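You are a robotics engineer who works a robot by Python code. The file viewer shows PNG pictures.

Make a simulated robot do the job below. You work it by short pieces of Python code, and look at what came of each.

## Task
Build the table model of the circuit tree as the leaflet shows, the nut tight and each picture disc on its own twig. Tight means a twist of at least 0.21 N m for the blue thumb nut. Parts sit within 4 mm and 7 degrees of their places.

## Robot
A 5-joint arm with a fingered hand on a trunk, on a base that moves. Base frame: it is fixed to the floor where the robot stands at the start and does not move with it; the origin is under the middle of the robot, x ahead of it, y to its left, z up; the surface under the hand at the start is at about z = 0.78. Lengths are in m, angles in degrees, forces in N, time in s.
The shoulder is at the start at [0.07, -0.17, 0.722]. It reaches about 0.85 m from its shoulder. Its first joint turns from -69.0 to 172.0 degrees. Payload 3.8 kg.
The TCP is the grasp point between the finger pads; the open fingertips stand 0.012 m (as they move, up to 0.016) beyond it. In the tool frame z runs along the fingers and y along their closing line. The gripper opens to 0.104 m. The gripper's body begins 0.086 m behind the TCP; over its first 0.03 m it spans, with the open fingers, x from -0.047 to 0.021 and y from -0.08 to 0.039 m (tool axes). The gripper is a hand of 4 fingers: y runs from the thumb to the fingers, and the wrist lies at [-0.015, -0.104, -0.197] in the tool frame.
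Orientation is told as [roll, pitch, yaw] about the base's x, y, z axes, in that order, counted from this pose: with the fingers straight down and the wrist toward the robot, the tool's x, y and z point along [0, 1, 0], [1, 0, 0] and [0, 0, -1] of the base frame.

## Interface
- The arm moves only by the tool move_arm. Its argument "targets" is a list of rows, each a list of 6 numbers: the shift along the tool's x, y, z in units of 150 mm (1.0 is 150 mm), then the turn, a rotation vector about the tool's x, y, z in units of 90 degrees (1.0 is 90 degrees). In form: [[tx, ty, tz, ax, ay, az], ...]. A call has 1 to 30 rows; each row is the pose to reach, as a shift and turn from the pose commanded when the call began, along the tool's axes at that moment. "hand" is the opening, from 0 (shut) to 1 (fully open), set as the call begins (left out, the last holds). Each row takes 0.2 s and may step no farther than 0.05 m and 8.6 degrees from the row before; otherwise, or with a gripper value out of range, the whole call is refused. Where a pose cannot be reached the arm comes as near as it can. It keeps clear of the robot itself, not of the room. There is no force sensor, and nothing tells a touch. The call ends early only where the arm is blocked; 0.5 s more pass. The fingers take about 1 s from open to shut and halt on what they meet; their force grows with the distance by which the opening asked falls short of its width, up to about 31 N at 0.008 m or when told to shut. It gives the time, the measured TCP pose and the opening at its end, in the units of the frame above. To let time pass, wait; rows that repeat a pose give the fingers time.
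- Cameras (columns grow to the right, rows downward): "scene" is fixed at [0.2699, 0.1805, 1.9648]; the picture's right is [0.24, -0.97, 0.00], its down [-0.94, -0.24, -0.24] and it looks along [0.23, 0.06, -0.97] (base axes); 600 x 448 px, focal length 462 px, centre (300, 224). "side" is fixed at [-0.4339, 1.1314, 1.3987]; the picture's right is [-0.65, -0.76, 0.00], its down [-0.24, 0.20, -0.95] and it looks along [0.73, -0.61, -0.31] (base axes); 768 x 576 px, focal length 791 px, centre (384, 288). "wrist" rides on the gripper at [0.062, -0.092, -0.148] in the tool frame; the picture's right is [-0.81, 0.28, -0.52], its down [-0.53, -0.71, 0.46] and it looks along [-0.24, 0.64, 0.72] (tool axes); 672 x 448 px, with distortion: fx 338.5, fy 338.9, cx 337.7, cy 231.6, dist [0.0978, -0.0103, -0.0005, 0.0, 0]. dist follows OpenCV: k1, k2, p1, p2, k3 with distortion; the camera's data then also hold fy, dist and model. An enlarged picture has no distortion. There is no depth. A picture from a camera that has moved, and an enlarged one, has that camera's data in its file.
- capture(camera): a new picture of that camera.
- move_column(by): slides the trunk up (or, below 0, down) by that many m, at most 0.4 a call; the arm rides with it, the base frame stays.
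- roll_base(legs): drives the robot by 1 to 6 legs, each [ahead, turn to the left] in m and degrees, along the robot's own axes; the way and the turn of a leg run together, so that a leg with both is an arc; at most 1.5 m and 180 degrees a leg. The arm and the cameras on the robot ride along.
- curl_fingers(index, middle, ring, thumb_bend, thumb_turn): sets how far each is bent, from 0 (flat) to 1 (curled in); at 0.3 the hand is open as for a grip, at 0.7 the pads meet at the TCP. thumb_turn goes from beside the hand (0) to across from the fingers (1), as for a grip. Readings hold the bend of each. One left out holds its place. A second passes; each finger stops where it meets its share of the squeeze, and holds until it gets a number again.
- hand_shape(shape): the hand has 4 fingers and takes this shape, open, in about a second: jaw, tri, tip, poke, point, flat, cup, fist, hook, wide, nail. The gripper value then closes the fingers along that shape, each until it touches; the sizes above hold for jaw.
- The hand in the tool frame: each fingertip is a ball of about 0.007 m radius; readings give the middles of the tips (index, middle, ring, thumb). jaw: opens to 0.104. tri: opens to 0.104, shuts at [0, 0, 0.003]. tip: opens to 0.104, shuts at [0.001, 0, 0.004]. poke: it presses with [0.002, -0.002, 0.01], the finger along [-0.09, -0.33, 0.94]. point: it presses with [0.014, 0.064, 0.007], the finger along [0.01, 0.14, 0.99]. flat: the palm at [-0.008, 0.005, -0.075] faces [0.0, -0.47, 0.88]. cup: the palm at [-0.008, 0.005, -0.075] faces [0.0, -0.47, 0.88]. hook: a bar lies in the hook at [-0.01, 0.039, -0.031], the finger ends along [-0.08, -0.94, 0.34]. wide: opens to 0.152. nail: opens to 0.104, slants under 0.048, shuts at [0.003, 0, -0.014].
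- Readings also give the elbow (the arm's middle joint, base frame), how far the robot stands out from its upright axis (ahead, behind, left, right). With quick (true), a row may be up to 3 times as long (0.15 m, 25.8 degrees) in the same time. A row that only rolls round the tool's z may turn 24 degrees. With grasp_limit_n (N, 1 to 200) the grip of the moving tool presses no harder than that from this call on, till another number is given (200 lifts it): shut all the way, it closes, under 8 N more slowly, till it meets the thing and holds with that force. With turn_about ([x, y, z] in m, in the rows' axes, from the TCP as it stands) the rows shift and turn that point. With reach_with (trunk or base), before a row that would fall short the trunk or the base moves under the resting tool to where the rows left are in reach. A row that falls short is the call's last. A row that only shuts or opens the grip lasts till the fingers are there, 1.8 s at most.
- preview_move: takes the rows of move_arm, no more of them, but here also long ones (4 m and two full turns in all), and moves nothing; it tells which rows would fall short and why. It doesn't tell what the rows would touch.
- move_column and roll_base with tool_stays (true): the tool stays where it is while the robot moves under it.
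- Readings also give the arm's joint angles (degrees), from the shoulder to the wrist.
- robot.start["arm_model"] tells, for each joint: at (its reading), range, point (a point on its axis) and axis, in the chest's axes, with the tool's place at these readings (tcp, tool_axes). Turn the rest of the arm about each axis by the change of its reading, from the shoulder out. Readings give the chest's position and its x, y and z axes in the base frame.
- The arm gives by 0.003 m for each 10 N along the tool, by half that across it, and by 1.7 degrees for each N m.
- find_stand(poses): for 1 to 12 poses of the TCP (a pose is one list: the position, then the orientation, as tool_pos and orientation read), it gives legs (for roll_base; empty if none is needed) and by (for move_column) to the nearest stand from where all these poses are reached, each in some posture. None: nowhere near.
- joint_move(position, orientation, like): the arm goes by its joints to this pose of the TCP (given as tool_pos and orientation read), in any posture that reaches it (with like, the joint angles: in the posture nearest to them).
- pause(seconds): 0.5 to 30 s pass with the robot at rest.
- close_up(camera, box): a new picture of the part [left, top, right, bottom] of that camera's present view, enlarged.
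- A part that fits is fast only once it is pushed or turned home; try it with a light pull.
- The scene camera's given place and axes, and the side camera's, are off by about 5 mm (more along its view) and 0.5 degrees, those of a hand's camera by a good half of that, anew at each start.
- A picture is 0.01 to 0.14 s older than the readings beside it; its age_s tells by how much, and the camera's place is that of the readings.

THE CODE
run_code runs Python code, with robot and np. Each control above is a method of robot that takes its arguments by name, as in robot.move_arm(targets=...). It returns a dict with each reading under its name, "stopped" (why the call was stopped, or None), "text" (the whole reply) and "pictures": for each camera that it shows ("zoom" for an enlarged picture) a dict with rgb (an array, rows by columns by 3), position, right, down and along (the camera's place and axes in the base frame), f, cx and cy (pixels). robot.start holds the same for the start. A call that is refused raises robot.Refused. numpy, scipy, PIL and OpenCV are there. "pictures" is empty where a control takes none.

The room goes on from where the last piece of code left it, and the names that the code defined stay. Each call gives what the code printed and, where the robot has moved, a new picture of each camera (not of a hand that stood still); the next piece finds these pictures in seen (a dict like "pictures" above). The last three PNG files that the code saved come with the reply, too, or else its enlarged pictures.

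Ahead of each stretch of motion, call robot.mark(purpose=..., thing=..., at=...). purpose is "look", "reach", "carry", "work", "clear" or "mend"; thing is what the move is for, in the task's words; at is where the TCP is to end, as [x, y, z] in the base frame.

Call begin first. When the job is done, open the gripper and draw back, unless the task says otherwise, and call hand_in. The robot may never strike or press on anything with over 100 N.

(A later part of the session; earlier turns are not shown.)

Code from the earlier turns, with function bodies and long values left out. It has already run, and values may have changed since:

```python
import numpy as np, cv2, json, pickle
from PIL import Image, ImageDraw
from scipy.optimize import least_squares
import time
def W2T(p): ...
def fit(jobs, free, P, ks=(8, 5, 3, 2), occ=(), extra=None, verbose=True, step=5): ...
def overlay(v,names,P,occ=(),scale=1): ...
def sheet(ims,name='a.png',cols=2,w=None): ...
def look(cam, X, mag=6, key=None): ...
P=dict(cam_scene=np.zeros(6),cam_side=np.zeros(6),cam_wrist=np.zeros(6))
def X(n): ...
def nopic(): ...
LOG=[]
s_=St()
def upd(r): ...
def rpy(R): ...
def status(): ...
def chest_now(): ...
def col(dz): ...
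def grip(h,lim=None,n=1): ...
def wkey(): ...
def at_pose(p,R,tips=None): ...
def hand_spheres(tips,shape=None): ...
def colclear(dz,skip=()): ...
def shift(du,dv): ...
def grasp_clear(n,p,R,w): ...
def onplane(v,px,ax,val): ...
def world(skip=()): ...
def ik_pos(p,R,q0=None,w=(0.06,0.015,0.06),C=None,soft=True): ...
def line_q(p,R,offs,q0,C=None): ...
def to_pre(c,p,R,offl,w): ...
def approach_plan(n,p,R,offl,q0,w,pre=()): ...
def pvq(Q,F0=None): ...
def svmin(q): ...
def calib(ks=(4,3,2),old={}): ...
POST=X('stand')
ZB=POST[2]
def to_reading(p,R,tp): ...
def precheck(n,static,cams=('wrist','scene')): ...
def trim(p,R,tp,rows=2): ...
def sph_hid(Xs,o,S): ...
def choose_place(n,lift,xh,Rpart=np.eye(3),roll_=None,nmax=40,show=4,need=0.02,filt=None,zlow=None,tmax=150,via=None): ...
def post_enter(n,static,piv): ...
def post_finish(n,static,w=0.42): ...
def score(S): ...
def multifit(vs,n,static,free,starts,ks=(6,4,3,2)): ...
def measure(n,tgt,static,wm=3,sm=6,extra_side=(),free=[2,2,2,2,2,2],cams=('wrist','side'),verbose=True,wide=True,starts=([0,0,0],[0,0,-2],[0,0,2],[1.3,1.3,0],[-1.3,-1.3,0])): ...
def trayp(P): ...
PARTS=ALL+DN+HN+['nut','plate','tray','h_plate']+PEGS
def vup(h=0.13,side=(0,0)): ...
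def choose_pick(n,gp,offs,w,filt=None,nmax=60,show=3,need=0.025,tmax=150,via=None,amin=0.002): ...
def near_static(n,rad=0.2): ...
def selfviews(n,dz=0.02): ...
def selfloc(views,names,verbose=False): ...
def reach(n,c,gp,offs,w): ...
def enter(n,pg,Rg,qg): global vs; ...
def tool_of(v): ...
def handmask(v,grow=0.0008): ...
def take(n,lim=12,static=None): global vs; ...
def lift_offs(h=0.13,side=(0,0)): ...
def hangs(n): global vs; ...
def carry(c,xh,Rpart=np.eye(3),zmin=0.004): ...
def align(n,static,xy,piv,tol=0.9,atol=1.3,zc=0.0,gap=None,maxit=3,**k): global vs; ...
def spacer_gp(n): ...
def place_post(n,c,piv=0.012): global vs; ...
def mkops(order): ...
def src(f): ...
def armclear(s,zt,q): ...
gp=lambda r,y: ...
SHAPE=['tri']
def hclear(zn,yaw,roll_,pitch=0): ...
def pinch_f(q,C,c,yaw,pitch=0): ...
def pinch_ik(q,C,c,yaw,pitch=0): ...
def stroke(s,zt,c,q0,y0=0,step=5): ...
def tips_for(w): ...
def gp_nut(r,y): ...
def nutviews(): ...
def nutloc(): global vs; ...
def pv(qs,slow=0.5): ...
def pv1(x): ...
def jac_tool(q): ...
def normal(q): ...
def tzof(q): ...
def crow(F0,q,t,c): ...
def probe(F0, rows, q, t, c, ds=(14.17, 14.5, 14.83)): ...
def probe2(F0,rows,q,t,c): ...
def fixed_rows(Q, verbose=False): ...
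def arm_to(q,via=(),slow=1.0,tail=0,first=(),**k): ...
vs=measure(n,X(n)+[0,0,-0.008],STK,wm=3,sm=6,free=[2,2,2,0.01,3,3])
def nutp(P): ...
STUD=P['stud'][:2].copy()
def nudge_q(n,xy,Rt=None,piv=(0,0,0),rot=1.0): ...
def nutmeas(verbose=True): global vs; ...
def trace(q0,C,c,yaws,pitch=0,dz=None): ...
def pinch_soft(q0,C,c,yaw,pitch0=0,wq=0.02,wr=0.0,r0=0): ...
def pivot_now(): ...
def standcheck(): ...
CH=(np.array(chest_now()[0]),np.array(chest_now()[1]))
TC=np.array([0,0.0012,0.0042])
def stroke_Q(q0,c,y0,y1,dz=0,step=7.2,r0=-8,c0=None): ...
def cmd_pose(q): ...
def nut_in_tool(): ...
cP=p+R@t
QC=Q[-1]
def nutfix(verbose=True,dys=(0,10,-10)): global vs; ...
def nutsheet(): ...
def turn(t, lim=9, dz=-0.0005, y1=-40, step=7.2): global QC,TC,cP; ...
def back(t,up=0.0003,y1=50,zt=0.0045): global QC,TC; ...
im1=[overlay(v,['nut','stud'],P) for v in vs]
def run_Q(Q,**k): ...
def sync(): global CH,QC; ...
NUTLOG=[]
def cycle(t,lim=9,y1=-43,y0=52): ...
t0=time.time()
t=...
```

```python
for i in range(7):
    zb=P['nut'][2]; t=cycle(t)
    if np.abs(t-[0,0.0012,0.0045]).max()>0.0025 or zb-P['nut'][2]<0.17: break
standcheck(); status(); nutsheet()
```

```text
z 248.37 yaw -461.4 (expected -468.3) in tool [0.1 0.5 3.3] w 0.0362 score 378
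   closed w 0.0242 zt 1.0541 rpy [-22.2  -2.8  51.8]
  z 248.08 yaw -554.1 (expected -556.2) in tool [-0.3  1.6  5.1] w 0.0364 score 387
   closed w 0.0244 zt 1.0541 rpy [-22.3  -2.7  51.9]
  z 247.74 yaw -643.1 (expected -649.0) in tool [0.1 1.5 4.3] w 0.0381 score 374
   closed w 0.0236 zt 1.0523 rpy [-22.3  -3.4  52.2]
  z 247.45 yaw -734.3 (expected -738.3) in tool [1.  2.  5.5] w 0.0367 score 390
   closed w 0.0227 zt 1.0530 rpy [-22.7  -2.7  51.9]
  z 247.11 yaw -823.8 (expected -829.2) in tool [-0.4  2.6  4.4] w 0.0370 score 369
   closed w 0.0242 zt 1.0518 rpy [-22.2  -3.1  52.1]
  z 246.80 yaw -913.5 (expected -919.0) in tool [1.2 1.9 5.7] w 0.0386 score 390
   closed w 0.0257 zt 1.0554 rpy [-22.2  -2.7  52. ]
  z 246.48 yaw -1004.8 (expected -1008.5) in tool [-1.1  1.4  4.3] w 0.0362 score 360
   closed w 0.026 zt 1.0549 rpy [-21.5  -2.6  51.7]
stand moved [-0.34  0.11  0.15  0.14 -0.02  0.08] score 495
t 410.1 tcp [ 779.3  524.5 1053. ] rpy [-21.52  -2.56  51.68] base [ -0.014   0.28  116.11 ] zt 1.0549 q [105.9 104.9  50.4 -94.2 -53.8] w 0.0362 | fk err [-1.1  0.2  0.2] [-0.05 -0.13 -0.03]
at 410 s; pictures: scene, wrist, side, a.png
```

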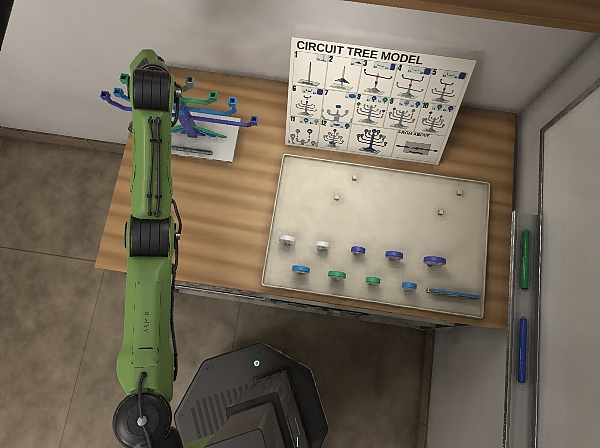

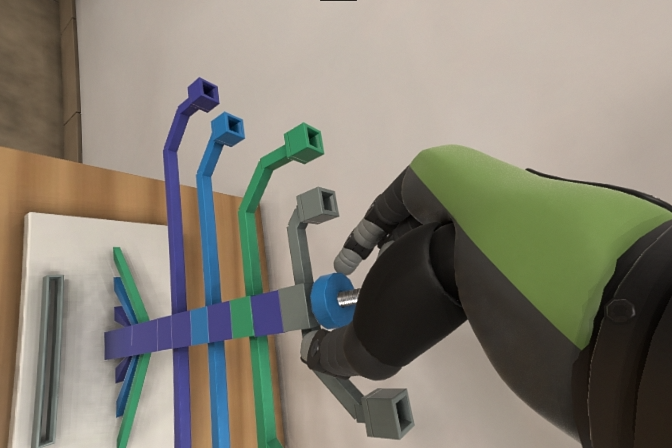

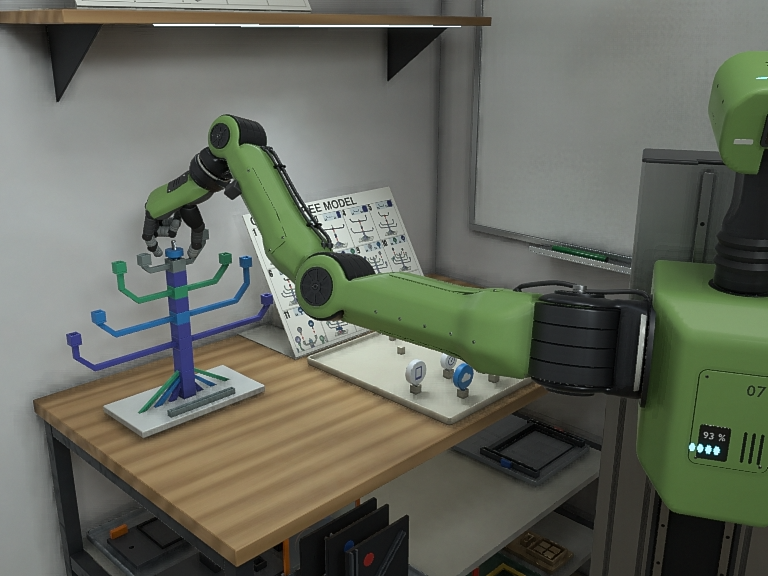

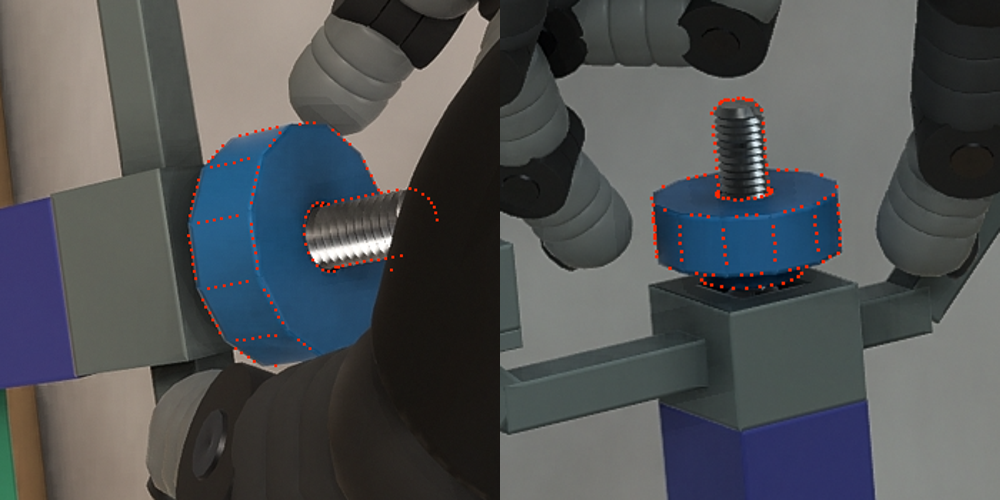

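```python
for i in range(4):
    zb=P['nut'][2]; t=cycle(t)
    if np.abs(t-[0,0.0012,0.0045]).max()>0.0025 or zb-P['nut'][2]<0.22: break
standcheck(); status(); nutsheet()
```

```text
z 246.19 yaw -1094.7 (expected -1099.5) in tool [-0.1  0.9  4.6] w 0.0359 score 370
   closed w 0.0229 zt 1.0533 rpy [-22.1  -3.2  52. ]
  z 245.87 yaw -1185.3 (expected -1189.7) in tool [0.9 1.8 4.9] w 0.0380 score 384
   closed w 0.0245 zt 1.0530 rpy [-22.1  -3.   51.8]
  z 245.54 yaw -1273.5 (expected -1280.1) in tool [0.9 1.7 4.2] w 0.0386 score 381
   closed w 0.0236 zt 1.0528 rpy [-22.2  -2.6  51.9]
  z 245.23 yaw -1363.3 (expected -1368.4) in tool [0.5 2.8 4.3] w 0.0362 score 380
   closed w 0.0263 zt 1.0549 rpy [-21.9  -2.7  52.2]
stand moved [-0.36  0.12  0.16  0.15 -0.02  0.09] score 496
t 443.8 tcp [ 779.7  520.1 1052.6] rpy [-21.88  -2.74  52.2 ] base [ -0.015   0.281 116.11 ] zt 1.0549 q [106.5 105.   50.8 -94.2 -54.8] w 0.0362 | fk err [-1.1 -2.8 -0.1] [-0.1  -0.12 -0.04]
at 444 s; pictures: scene, wrist, side, a.png
```

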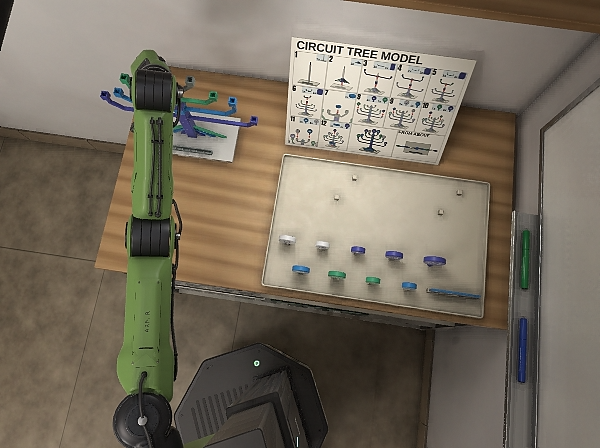

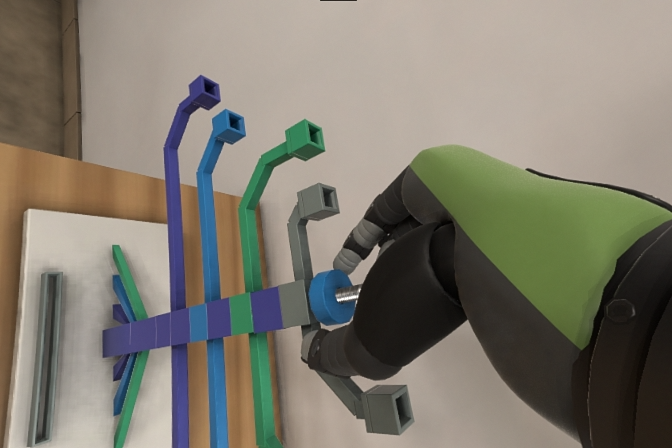

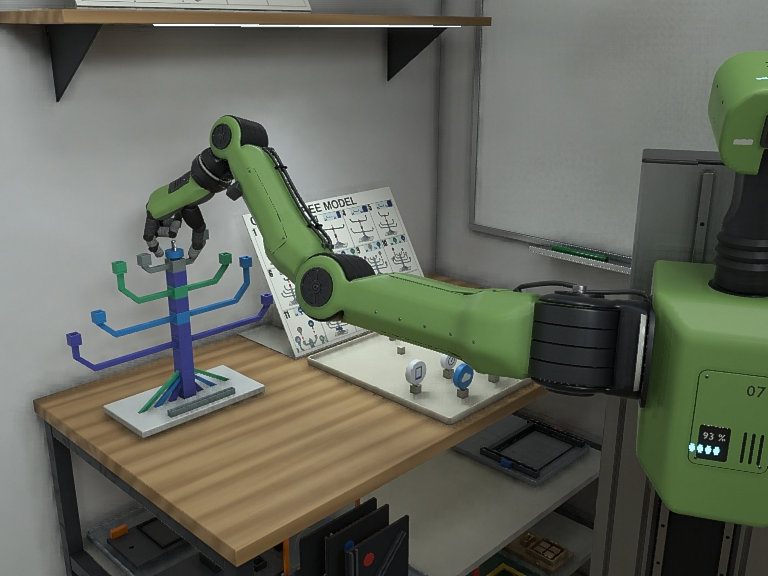

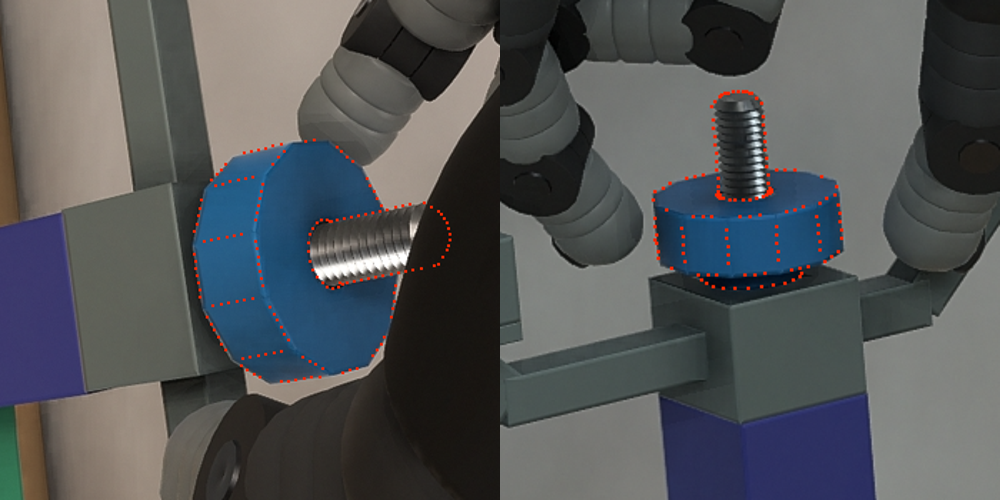

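```python
sync(); yn0=P['nut'][3]; yh0=rpy(s_.R)[2]
turn(t,lim=16,dz=0,y1=14,step=6); t=nutfix(); print('hand %.1f nut %.1f'%(yh0-rpy(s_.R)[2],yn0-P['nut'][3]),np.round(s_.tips[[0,3]]*1e3,1).tolist(),np.round(s_.q-QC,2)); standcheck()
def more(dy,lim=None):
    global QC,TC,t
    sync(); p,R=cmd_pose(QC); y0=rpy(R)[2]; TC=t.copy(); c=p+R@t; Q=stroke_Q(QC,c,y0,y0-dy,step=5)
    r=run_Q(Q,**({} if lim is None else dict(hand=0,grasp_limit_n=lim))); assert r; QC=Q[-1]; P['nut'][3]-=dy*0.6
    t=nutfix(dys=(0,6,-6)); print('hand %.1f nut %.1f'%(yh0-rpy(s_.R)[2],yn0-P['nut'][3]),np.round(s_.tips[[0,3]]*1e3,1).tolist(),np.round(s_.q-QC,2)); return standcheck()
d=more(18); nutsheet()
```

```text
z 245.14 yaw -1397.5 (expected -1401.6) in tool [-0.1  2.3  3.3] w 0.0212 score 328
hand 38.5 nut 34.1 [[0.1, 19.4, 3.7], [-0.2, -16.8, 2.8]] [-0.27 -0.05  0.03 -0.07  0.4 ]
stand moved [-0.33  0.1   0.15  0.13 -0.02  0.08] score 515
  z 245.23 yaw -1414.6 (expected -1408.3) in tool [-0.4  2.4  4.3] w 0.0211 score 345
hand 56.6 nut 51.2 [[0.1, 19.4, 3.7], [-0.2, -16.8, 2.8]] [ 0.01 -0.04  0.09  0.24  0.21]
stand moved [-0.27  0.05  0.11  0.1  -0.02  0.07] score 539
at 448 s; pictures: scene, wrist, side, a.png
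```

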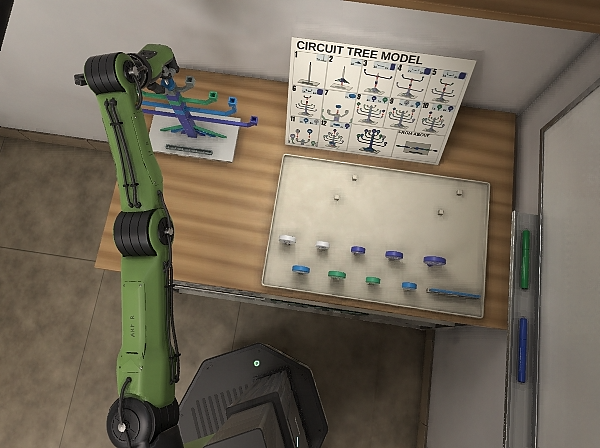

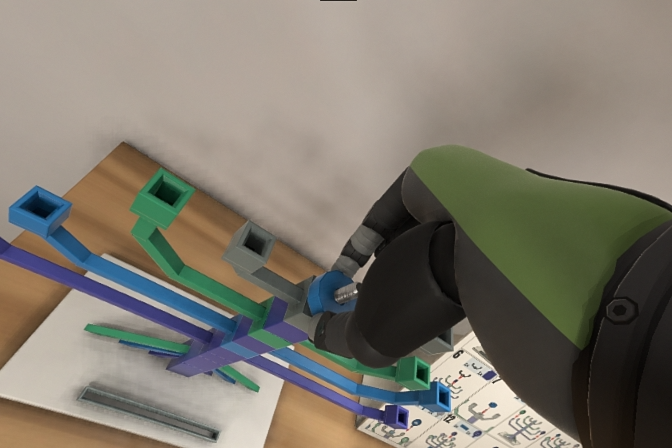

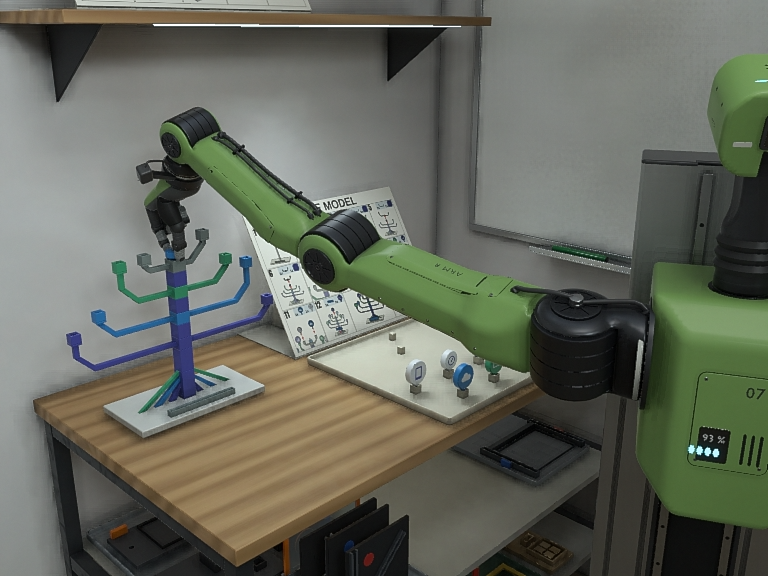

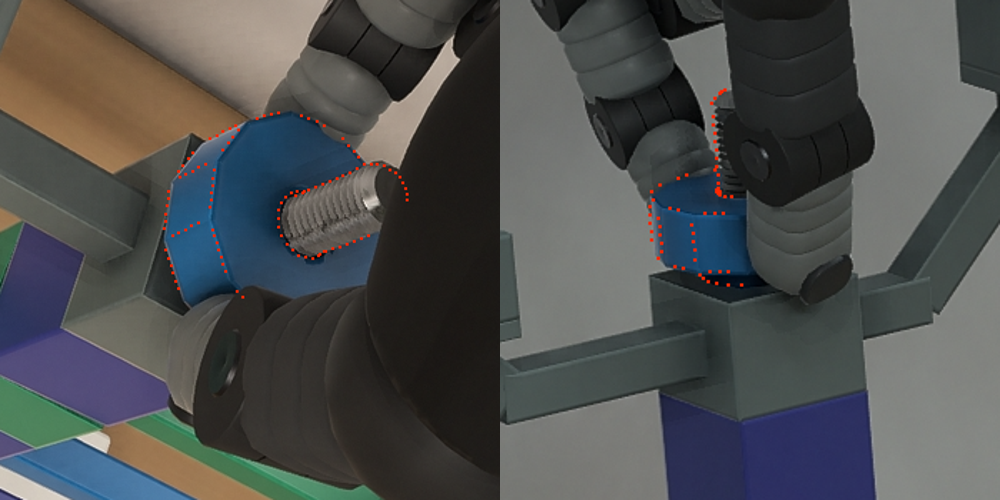

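```python
d=more(19)
if abs(d[3])<1.5 and (yh0-rpy(s_.R)[2])-(yn0-P['nut'][3])<13: d=more(19)
nutsheet()
```

```text
z 245.20 yaw -1429.1 (expected -1426.0) in tool [-0.4  2.6  3.9] w 0.0209 score 367
hand 75.4 nut 65.8 [[0.1, 19.4, 3.7], [-0.1, -16.7, 2.6]] [-0.03 -0.03  0.07 -0.17 -0.31]
stand moved [-0.26  0.05  0.1   0.09 -0.02  0.07] score 555
  z 244.97 yaw -1445.4 (expected -1440.5) in tool [0.3 2.9 3.7] w 0.0220 score 444
hand 94.1 nut 82.1 [[2.7, 19.9, 4.1], [-0.9, -16.2, 3.1]] [ 0.27  0.07  0.12 -0.08 -0.19]
stand moved [-0.26  0.06  0.11  0.09 -0.01  0.07] score 553
at 451 s; pictures: scene, wrist, side, a.png
```

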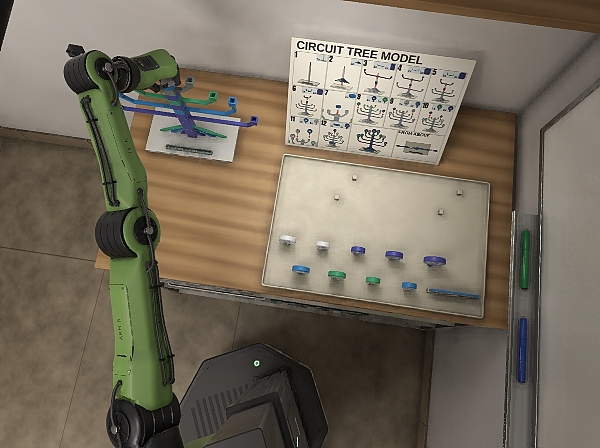

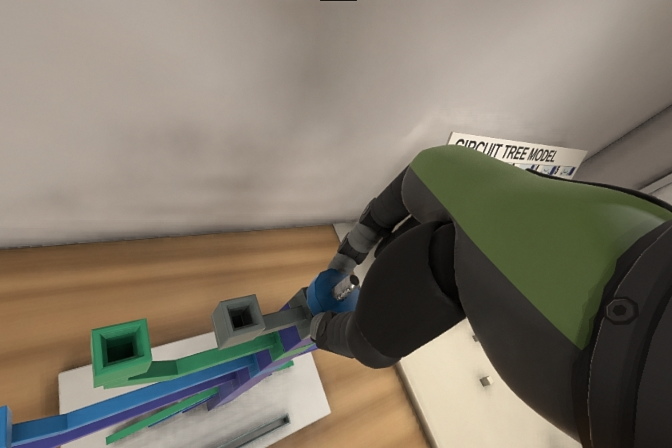

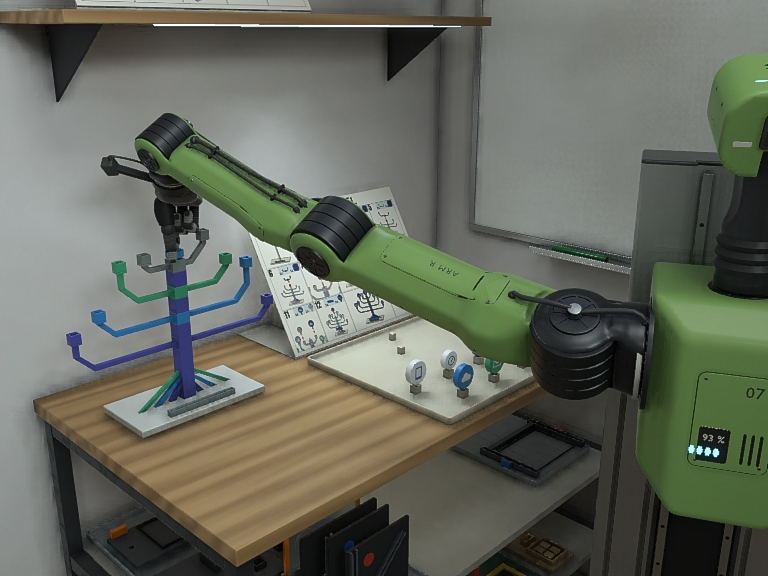

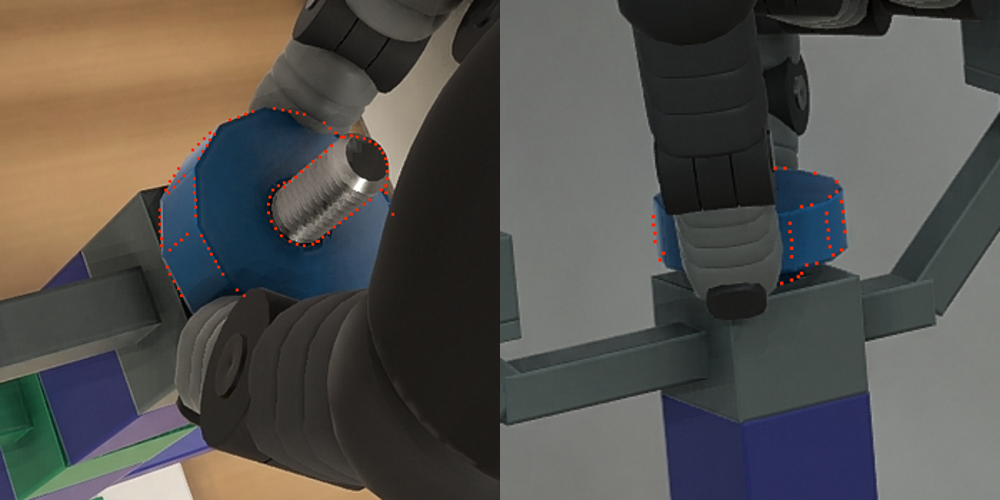

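```python
import cv2
BOXES=[[0,224,336,448],[336,100,672,324],[336,224,672,448],[168,224,420,392],[0,100,336,324]]
def snap():
    time.sleep(0.6); return [robot.close_up(camera='wrist',box=b)['pictures']['zoom'] for b in BOXES]
PL=np.array([[0,0,1,0.781],[1,0,0,0.985]])
def depth_pts(pic,uv):
    # rough depth of static things along each pixel's ray (table axes)
    o=W2T@np.array(pic['position']) if not callable(W2T) else W2T(np.array(pic['position'])); f=(lambda v:W2T@np.array(v)) if not callable(W2T) else (lambda v:W2T(np.array(v)))
    Rc=np.column_stack([f(pic['right']),f(pic['down']),f(pic['along'])]); d=np.column_stack([(uv[:,0]-pic['cx'])/pic['f'],(uv[:,1]-pic['cy'])/pic['f'],np.ones(len(uv))])@Rc.T
    t=np.full(len(uv),9.); lab=np.array(['']*len(uv),object)
    for n_,E,lo,hi in world():
        if E is None:
            if n_ not in('table','back'): continue
            E=np.array([[1,0,0,-hi[0]],[0,1,0,-hi[1]],[0,0,1,-hi[2]],[-1,0,0,lo[0]],[0,-1,0,lo[1]],[0,0,-1,lo[2]]],float)
        g=0.0012 if n_ in PARTS else 0
        den=d@E[:,:3].T; num=-(E[:,:3]@o+E[:,3]-g); tt=num/np.where(np.abs(den)<1e-9,1e-9,den)
        t0=np.where(den<0,tt,-9).max(1); t1=np.where(den>0,tt,99).min(1); m=(t0<t1)&(t0>0)&(t0<t); t[m]=t0[m]; lab[m]=n_
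    return o,Rc,o+d*t[:,None],lab
def springback(A,B,tcp):
    J=[];Y=[];labs=[]
    for a,b in zip(A,B):
        ga,gb=[cv2.GaussianBlur(cv2.cvtColor(x['rgb'],cv2.COLOR_RGB2GRAY),(0,0),1.0) for x in(a,b)]
        gb=np.clip(gb*(ga.mean()/gb.mean()),0,255).astype(np.uint8)
        p=cv2.goodFeaturesToTrack(ga,150,0.03,9,blockSize=7)
        if p is None: continue
        p2,st,_=cv2.calcOpticalFlowPyrLK(ga,gb,p,None,winSize=(17,17),maxLevel=2); p3,st2,_=cv2.calcOpticalFlowPyrLK(gb,ga,p2,None,winSize=(17,17),maxLevel=2)
        ok=(st[:,0]==1)&(st2[:,0]==1)&(np.linalg.norm((p3-p)[:,0],axis=1)<0.2); p,p2=p[ok,0].astype(float),p2[ok,0].astype(float)
        o,Rc,Xw,lab=depth_pts(a,p); HS_=at_pose(s_.p,s_.R,s_.tips)
        for x,l,u,u2 in zip(Xw,lab,p,p2):
            if not l or l in('nut','back'): continue
            e=(x-o)/np.linalg.norm(x-o); c_=HS_[:57,:3]-o; al=c_@e
            if ((np.linalg.norm(c_-al[:,None]*e,axis=1)<HS_[:57,3]+0.007)&(al>0.02)).any(): continue
            xc=Rc.T@(x-o); Pj=a['f']/xc[2]*np.array([[1,0,-xc[0]/xc[2]],[0,1,-xc[1]/xc[2]]])@Rc.T; r_=x-tcp
            S_=np.array([[0,-r_[2],r_[1]],[r_[2],0,-r_[0]],[-r_[1],r_[0],0]])
            J.append(np.hstack([-Pj*1e-3,Pj@S_*np.pi/180])); Y.append(u2-u); labs.append(l)
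    J=np.vstack(J); Y=np.concatenate(Y); s=least_squares(lambda x:J@x-Y,np.zeros(6),loss='cauchy',f_scale=0.3); res=J@s.x-Y; m=np.abs(res)<0.7
    sd=np.sqrt(np.diag(np.linalg.inv(J[m].T@J[m])))*res[m].std()
    print('points',len(labs),{l:labs.count(l) for l in set(labs)},'inl %.2f'%m.mean()); print('shift mm',np.round(s.x[:3],2),'turn deg',np.round(s.x[3:],3),'sd',np.round(sd,3)); return s.x
A=snap(); A2=snap(); springback(A,A2,s_.p)
q_c=s_.q.copy(); R_c=s_.R.copy(); grip(0.36); B=snap(); x=springback(A,B,s_.p); print('joints',np.round(s_.q-q_c,2),np.round(rpy(s_.R)-rpy(R_c),2),np.round(s_.tips[[0,3]]*1e3,1).tolist())
t=nutfix(dys=(0,6,-6)); nopic()
```

```text
points 102 {'grey': 34, 'stand': 11, 'green': 23, 's3': 2, 's1': 1, 'peg_blue': 4, 's2': 3, 'blue': 12, 'purple': 1, 'root': 8, 'table': 2, 'play': 1} inl 1.00
shift mm [-0.   -0.   -0.01] turn deg [ 0.001 -0.002  0.001] sd [0.002 0.002 0.005 0.001 0.001 0.001]
points 93 {'leaflet': 1, 'stand': 8, 'grey': 31, 'green': 23, 's3': 2, 's1': 1, 'peg_blue': 4, 's2': 1, 'blue': 12, 'purple': 1, 'root': 6, 'table': 2, 'play': 1} inl 0.95
shift mm [-0.53  0.08  0.66] turn deg [ 0.032 -0.055  0.008] sd [0.012 0.007 0.025 0.004 0.006 0.005]
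joints [ 0.   0.   0.  -0.1  0. ] [0.07 0.01 0.04] [[0.3, 25.9, 4.1], [0.2, -26.9, 2.9]]
  z 244.94 yaw -1445.0 (expected -1445.4) in tool [0.5 3.3 4.3] w 0.0385 score 526
at 452 s; pictures: scene, wrist, side, a.png
```

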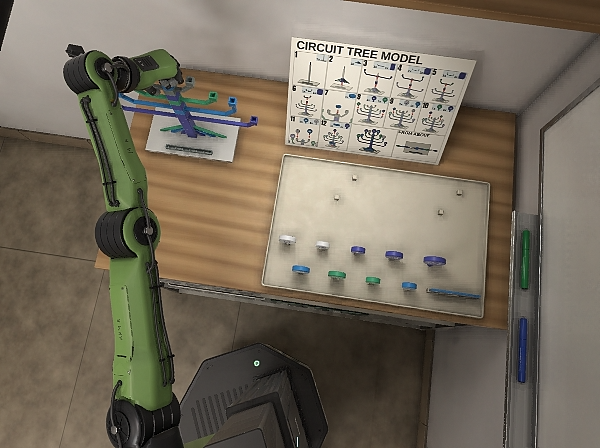

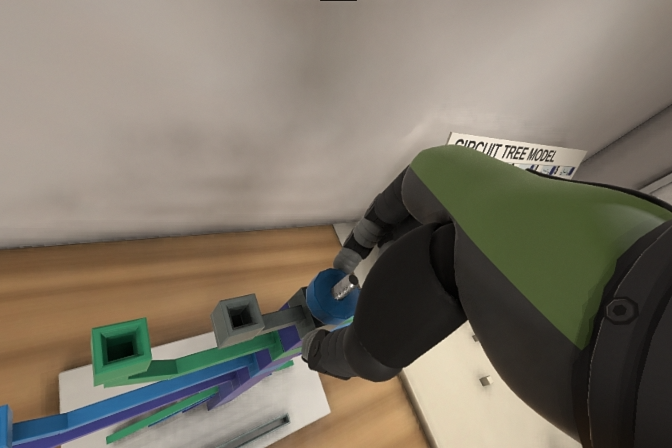

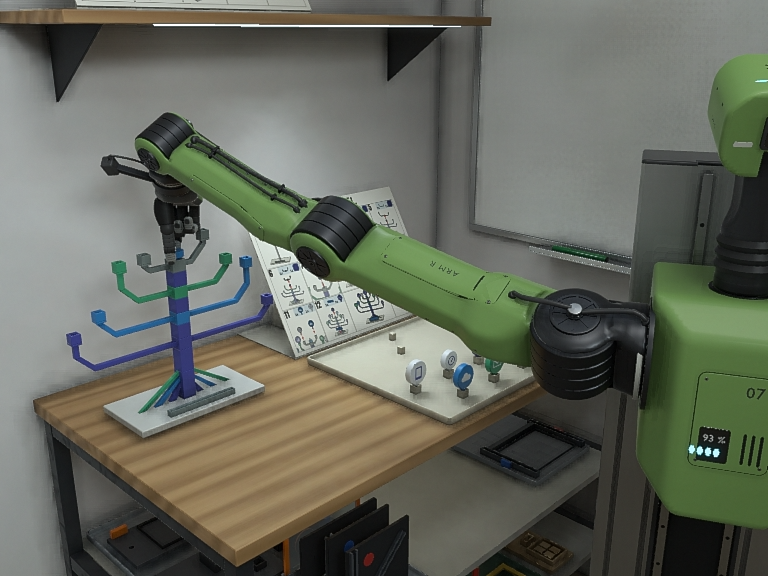

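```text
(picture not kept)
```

```python
sync(); back(t,up=0.0,y1=45,zt=0.0042); t=nutfix()
sync(); yn0=P['nut'][3]; yh0=rpy(s_.R)[2]
turn(t,lim=20,dz=0,y1=yh0-15,step=5); P['nut'][3]+=6; t=nutfix(dys=(0,6,-6)); print('hand %.1f nut %.1f'%(yh0-rpy(s_.R)[2],yn0-P['nut'][3]),np.round(s_.tips[[0,3]]*1e3,1).tolist(),np.round(s_.q-QC,2)); d=standcheck()
if abs(d[3])<1.5: d=more(15)
nutsheet()
```

```text
z 244.97 yaw -1446.1 (expected -1445.0) in tool [ 0.7 -0.3  4.1] w 0.0385 score 325
  z 244.98 yaw -1447.1 (expected -1455.1) in tool [ 2.  -0.5  4.1] w 0.0225 score 347
hand 14.9 nut 0.9 [[6.4, 15.8, 4.3], [-1.0, -18.8, 3.4]] [ 0.42 -0.05  0.47  0.05 -0.34]
stand moved [-0.36  0.11  0.16  0.14 -0.02  0.09] score 504
  z 244.88 yaw -1447.1 (expected -1456.1) in tool [1.2 0.4 3.4] w 0.0206 score 323
hand 30.0 nut 1.0 [[0.7, 18.1, 4.0], [2.0, -17.6, 2.0]] [-0.31  0.04  0.2  -0.22  0.17]
stand moved [-0.34  0.11  0.15  0.13 -0.02  0.08] score 510
at 459 s; pictures: scene, wrist, side, a.png
```

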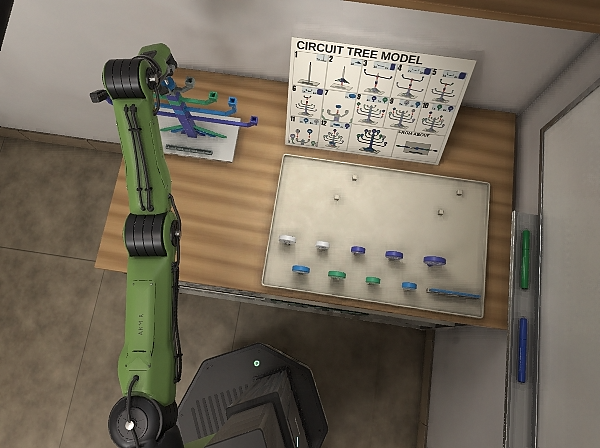

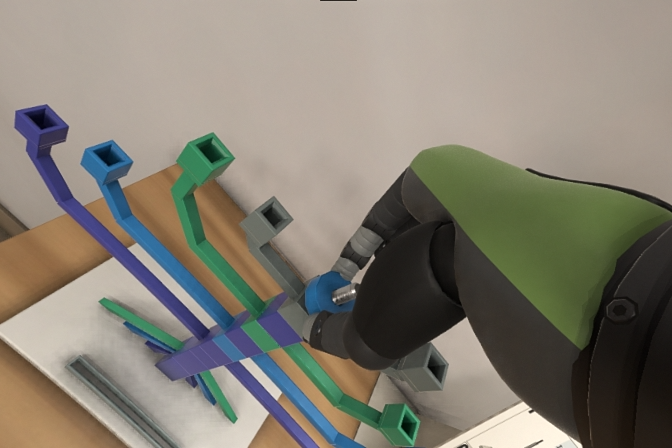

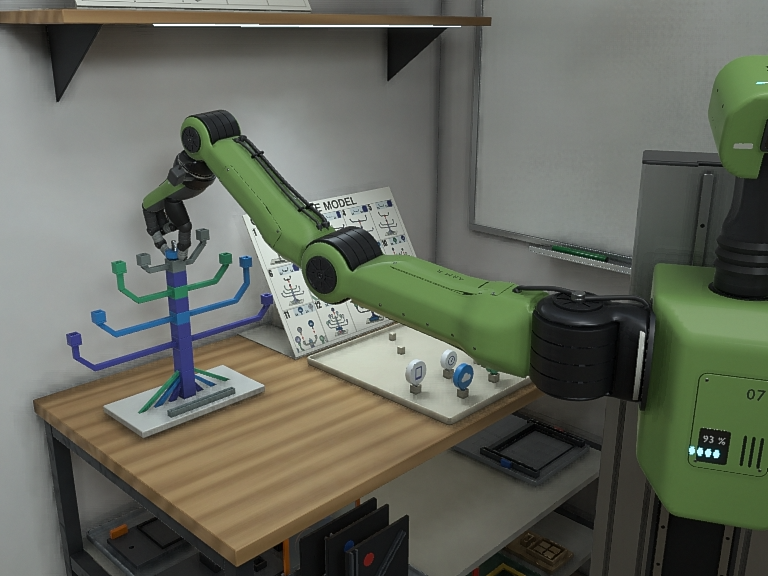

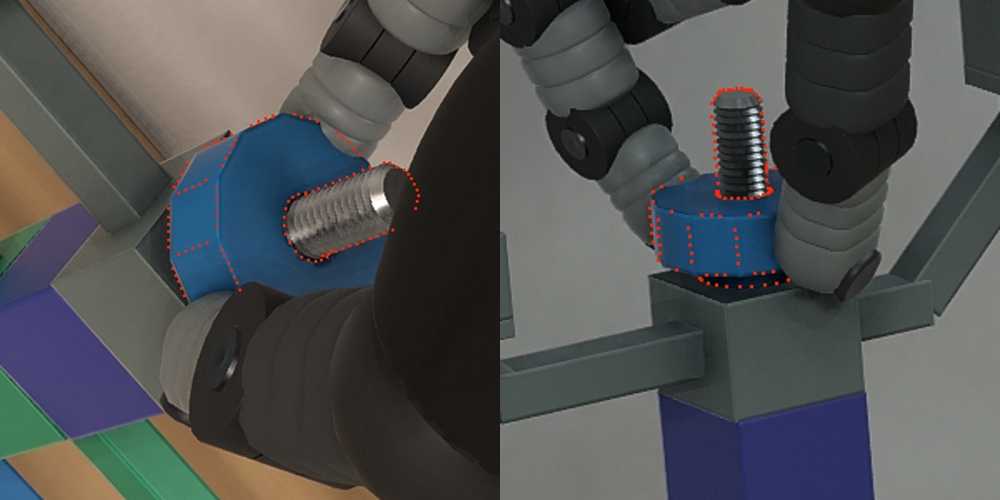

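```python
sync(); p,R=cmd_pose(QC); y0=rpy(R)[2]; TC=t.copy(); c=p+R@t; Q=stroke_Q(QC,c,y0,y0-15,step=5); r=run_Q(Q); QC=Q[-1]
print(np.round(s_.tips[[0,3]]*1e3,1).tolist(),s_.w)
A=snap(); q_c=s_.q.copy(); R_c=s_.R.copy(); time.sleep(1.0); A2=snap(); springback(A,A2,s_.p)
grip(0.36); B=snap(); x=springback(A,B,s_.p); print('joints',np.round(s_.q-q_c,2),np.round(rpy(s_.R)-rpy(R_c),2),np.round(s_.tips[[0,3]]*1e3,1).tolist())
t=nutfix(dys=(0,6,-6)); standcheck(); nopic()
```

```text
[[4.5, 18.1, 3.9], [1.3, -18.9, 2.6]] 0.0225
points 287 {'leaflet': 98, 'stand': 15, 'grey': 36, 'green': 35, 'long': 3, 's3': 2, 's1': 2, 's2': 4, 'blue': 40, 'purple': 32, 'root': 16, 'table': 4} inl 1.00
shift mm [ 0.   -0.   -0.01] turn deg [ 0.    -0.001 -0.001] sd [0.003 0.002 0.005 0.001 0.001 0.001]
points 273 {'leaflet': 97, 'stand': 12, 'grey': 36, 'green': 30, 'long': 3, 's3': 2, 's1': 2, 's2': 4, 'blue': 36, 'purple': 32, 'root': 16, 'table': 3} inl 0.87
shift mm [-0.29  1.94  0.13] turn deg [-0.112 -0.044  0.015] sd [0.012 0.007 0.016 0.003 0.004 0.002]
joints [ 0.  -0.1  0.1  0.   0.1] [-0.1 -0.1 -0. ] [[0.0, 26.1, 4.3], [-0.1, -26.6, 3.1]]
  z 244.96 yaw -1454.3 (expected -1447.1) in tool [0.7 0.6 4.4] w 0.0362 score 441
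stand moved [-0.29  0.06  0.12  0.1  -0.02  0.07] score 533
at 463 s; pictures: scene, wrist, side, a.png
```

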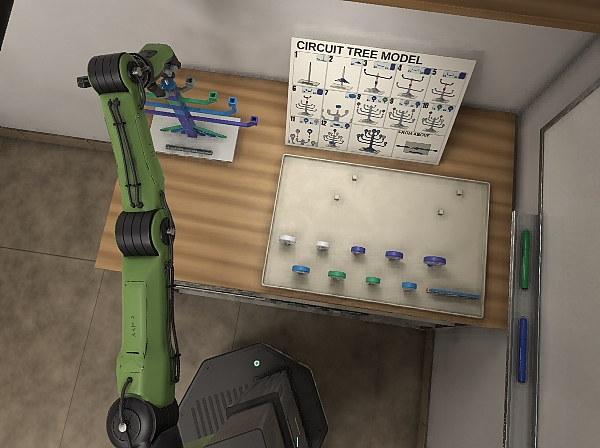

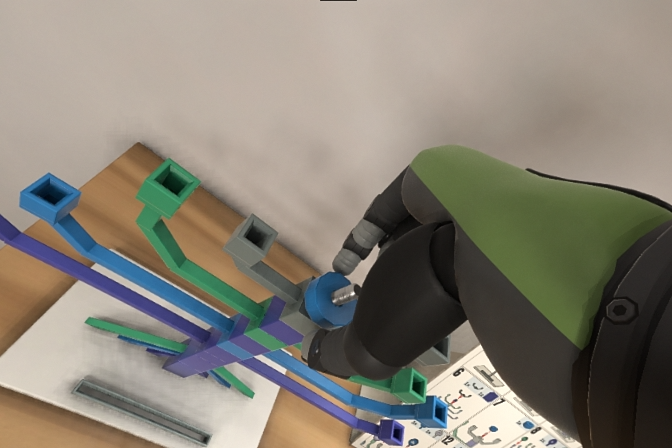

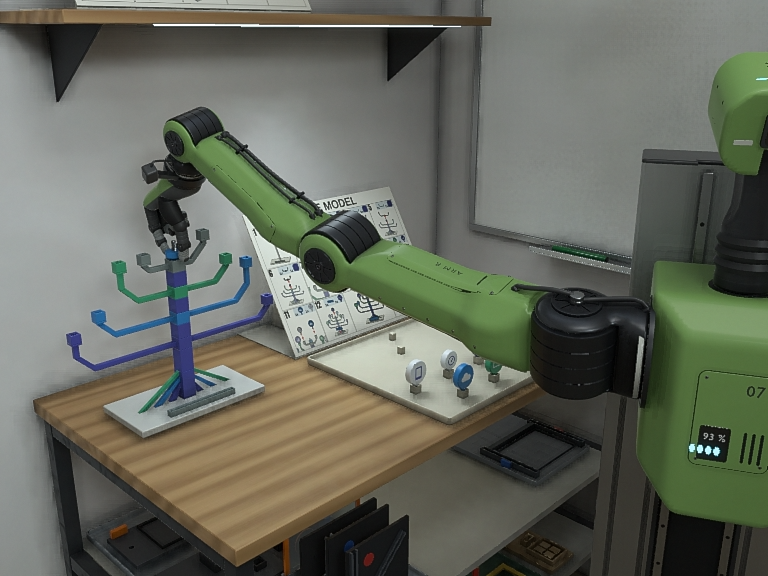

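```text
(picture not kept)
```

```python
sync(); yn0=P['nut'][3]; yh0=rpy(s_.R)[2]; print(yh0,(yn0-yh0)%30)
turn(t,lim=30,dz=0,y1=yh0-22,step=5); P['nut'][3]+=16; print(np.round(s_.tips[[0,3]]*1e3,1).tolist(),s_.w)
A=snap(); t=nutfix(dys=(0,6,-6,12)); print('hand %.1f nut %.1f'%(yh0-rpy(s_.R)[2],yn0-P['nut'][3])); standcheck(); nutsheet()
```

```text
-0.23400072789443618 15.91054625132847
[[1.8, 18.1, 3.3], [-6.8, -16.6, 2.1]] 0.0196
  z 244.83 yaw -1461.9 (expected -1460.3) in tool [-1.1  0.7  3.6] w 0.0196 score 414
hand 21.5 nut 7.6
stand moved [-0.27  0.06  0.11  0.09 -0.01  0.07] score 549
at 465 s; pictures: scene, wrist, side, a.png
```

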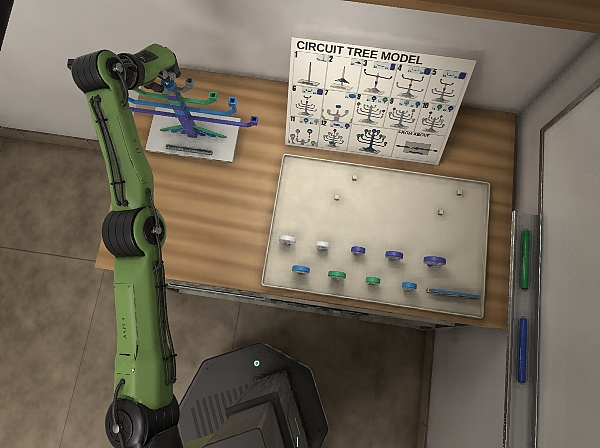

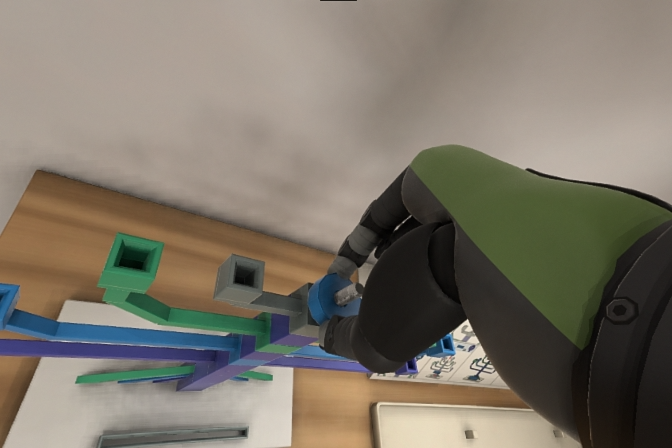

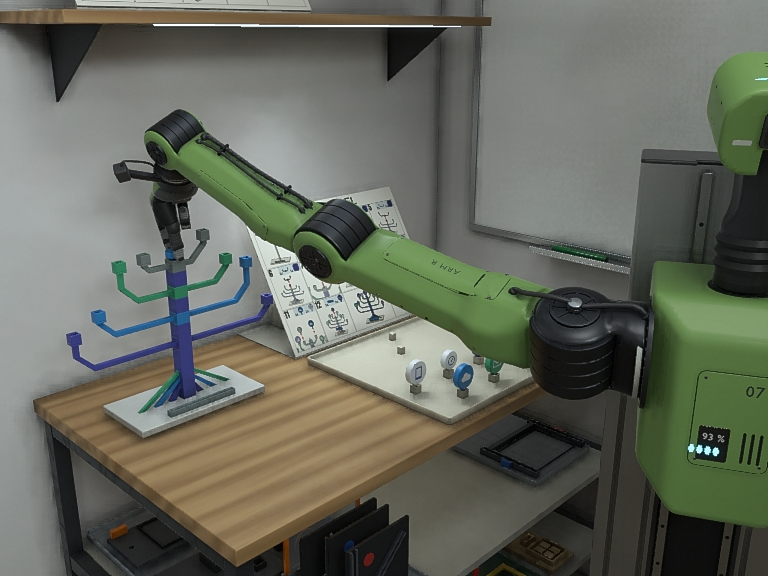

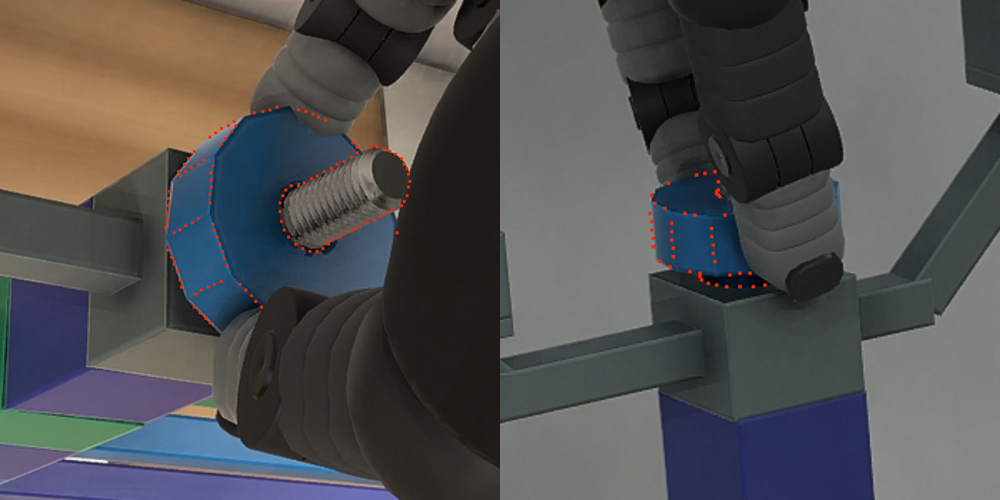

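```python
A=snap(); tipsA=s_.tips.copy(); q_c=s_.q.copy(); print(LOG[-1]['bend'])
sideA=look('side',POST+[0,0,0.255],6)
r=upd(robot.curl_fingers(index=0.54,thumb_bend=0.55)); B=snap(); x=springback(A,B,s_.p)
Rt=s_.R; print('tool axes: shift',np.round(Rt.T@x[:3],2),'turn',np.round(Rt.T@x[3:],3),'tips',np.round(tipsA[[0,3]]*1e3,1).tolist(),np.round(s_.tips[[0,3]]*1e3,1).tolist(),np.round(s_.q-q_c,2))
Jq=jac_tool(s_.q); y=np.r_[Rt.T@x[:3],Rt.T@x[3:]]; W_=np.array([1,1,1,8,8,8]); dq=np.linalg.lstsq(Jq*W_[:,None],y*W_,rcond=None)[0]; print('as joints',np.round(dq,3),'rest',np.round(y-Jq@dq,3))
t=nutfix(dys=(0,6,-6)); nopic()
```

```text
[0.62, 1.0, 1.0, 0.62, 1.0]
points 179 {'leaflet': 8, 'stand': 18, 'grey': 45, 'green': 50, 's3': 2, 'peg_purple': 4, 's1': 2, 's2': 2, 'blue': 22, 'purple': 9, 'root': 14, 'table': 2, 'tray': 1} inl 0.82
shift mm [-0.89 -2.74  0.64] turn deg [ 0.028  0.139 -0.416] sd [0.013 0.009 0.023 0.004 0.006 0.005]
tool axes: shift [-2.91  0.23 -0.42] turn [ 0.17  -0.041  0.404] tips [[1.8, 18.1, 3.3], [-6.8, -16.6, 2.1]] [[6.3, 28.2, 4.0], [1.4, -28.1, 4.4]] [-0.2  0.1 -0.1 -0.2  0.2]
as joints [-0.051  0.222 -0.008 -0.319  0.11 ] rest [-0.141 -0.188  0.116 -0.014  0.007 -0.002]
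  z 244.91 yaw -1462.1 (expected -1461.9) in tool [1.8 0.6 4.2] w 0.0405 score 444
at 467 s; pictures: scene, wrist, side, a.png
```

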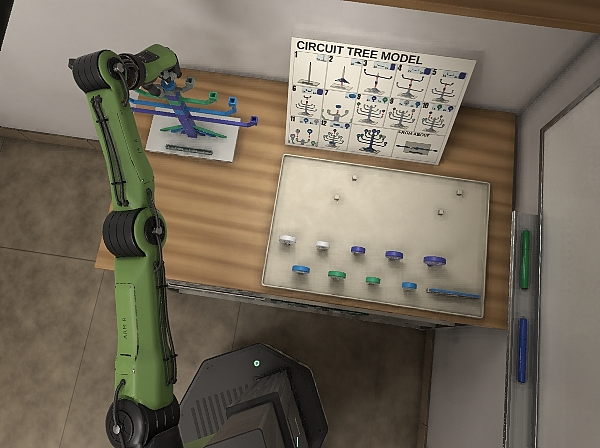

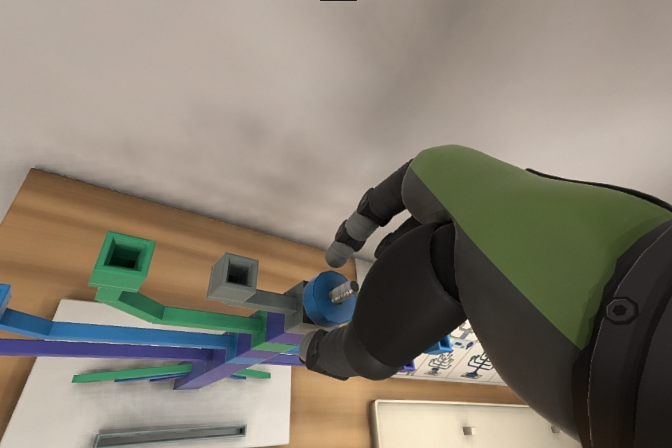

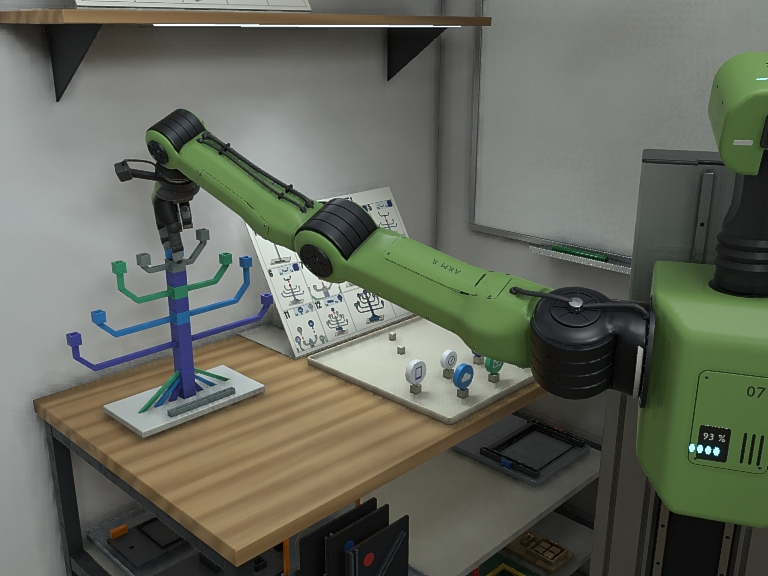

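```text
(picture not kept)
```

```python
SHAPE[0]='tri'; HSn=hand_spheres(tips_for(0.037)); O=world(('nut',)); sync(); p,R=cmd_pose(QC); c=p+R@t
TC=np.array([0,0.0005,0.0036])
q=QC
for y in (-20,-10,0,10,20,30,40):
    q,e,R_=pinch_soft(q,CH,c,y,wr=0.3,r0=-8,wq=0.003); print(y,np.round(rpy(R_),1),'clear %.1f'%hclear(0.254,y,rpy(R_)[0],e[4]))
col(0.036); upd(robot.hand_shape(shape='tri'))
sync(); p,R=cmd_pose(QC); y0=rpy(R)[2]; Q=stroke_Q(QC,p+R@t,y0,36,c0=p+R@TC,step=7.6); run_Q(Q,hand=0.37); print(colclear(-0.036))
col(-0.036); t=nutfix(); print(np.round(s_.tips*1e3,1)); nutsheet()
```

```text
-20 [ -5.3  -2.2 -20. ] clear 8.0
-10 [ -7.5  -0.9 -10. ] clear 8.8
0 [-8.  -0.1  0. ] clear 8.8
10 [-8.2 -0.3 10. ] clear 7.2
20 [-9.6 -1.3 20. ] clear 6.2
30 [-12.5  -2.2  30. ] clear 6.1
40 [-16.4  -2.7  40. ] clear 5.5
({'grey': (0.0058, 634), 'nut': (0.0032, 490)}, 72)
  z 244.95 yaw -1460.0 (expected -1462.1) in tool [-0.5 -0.1  3.8] w 0.0365 score 335
[[  9.2  26.    3.7]
 [ -8.8  26.2   2.8]
 [-24.9  -7.1 -54.7]
 [ -0.4 -26.7   2.8]]
at 473 s; pictures: scene, wrist, side, a.png
```

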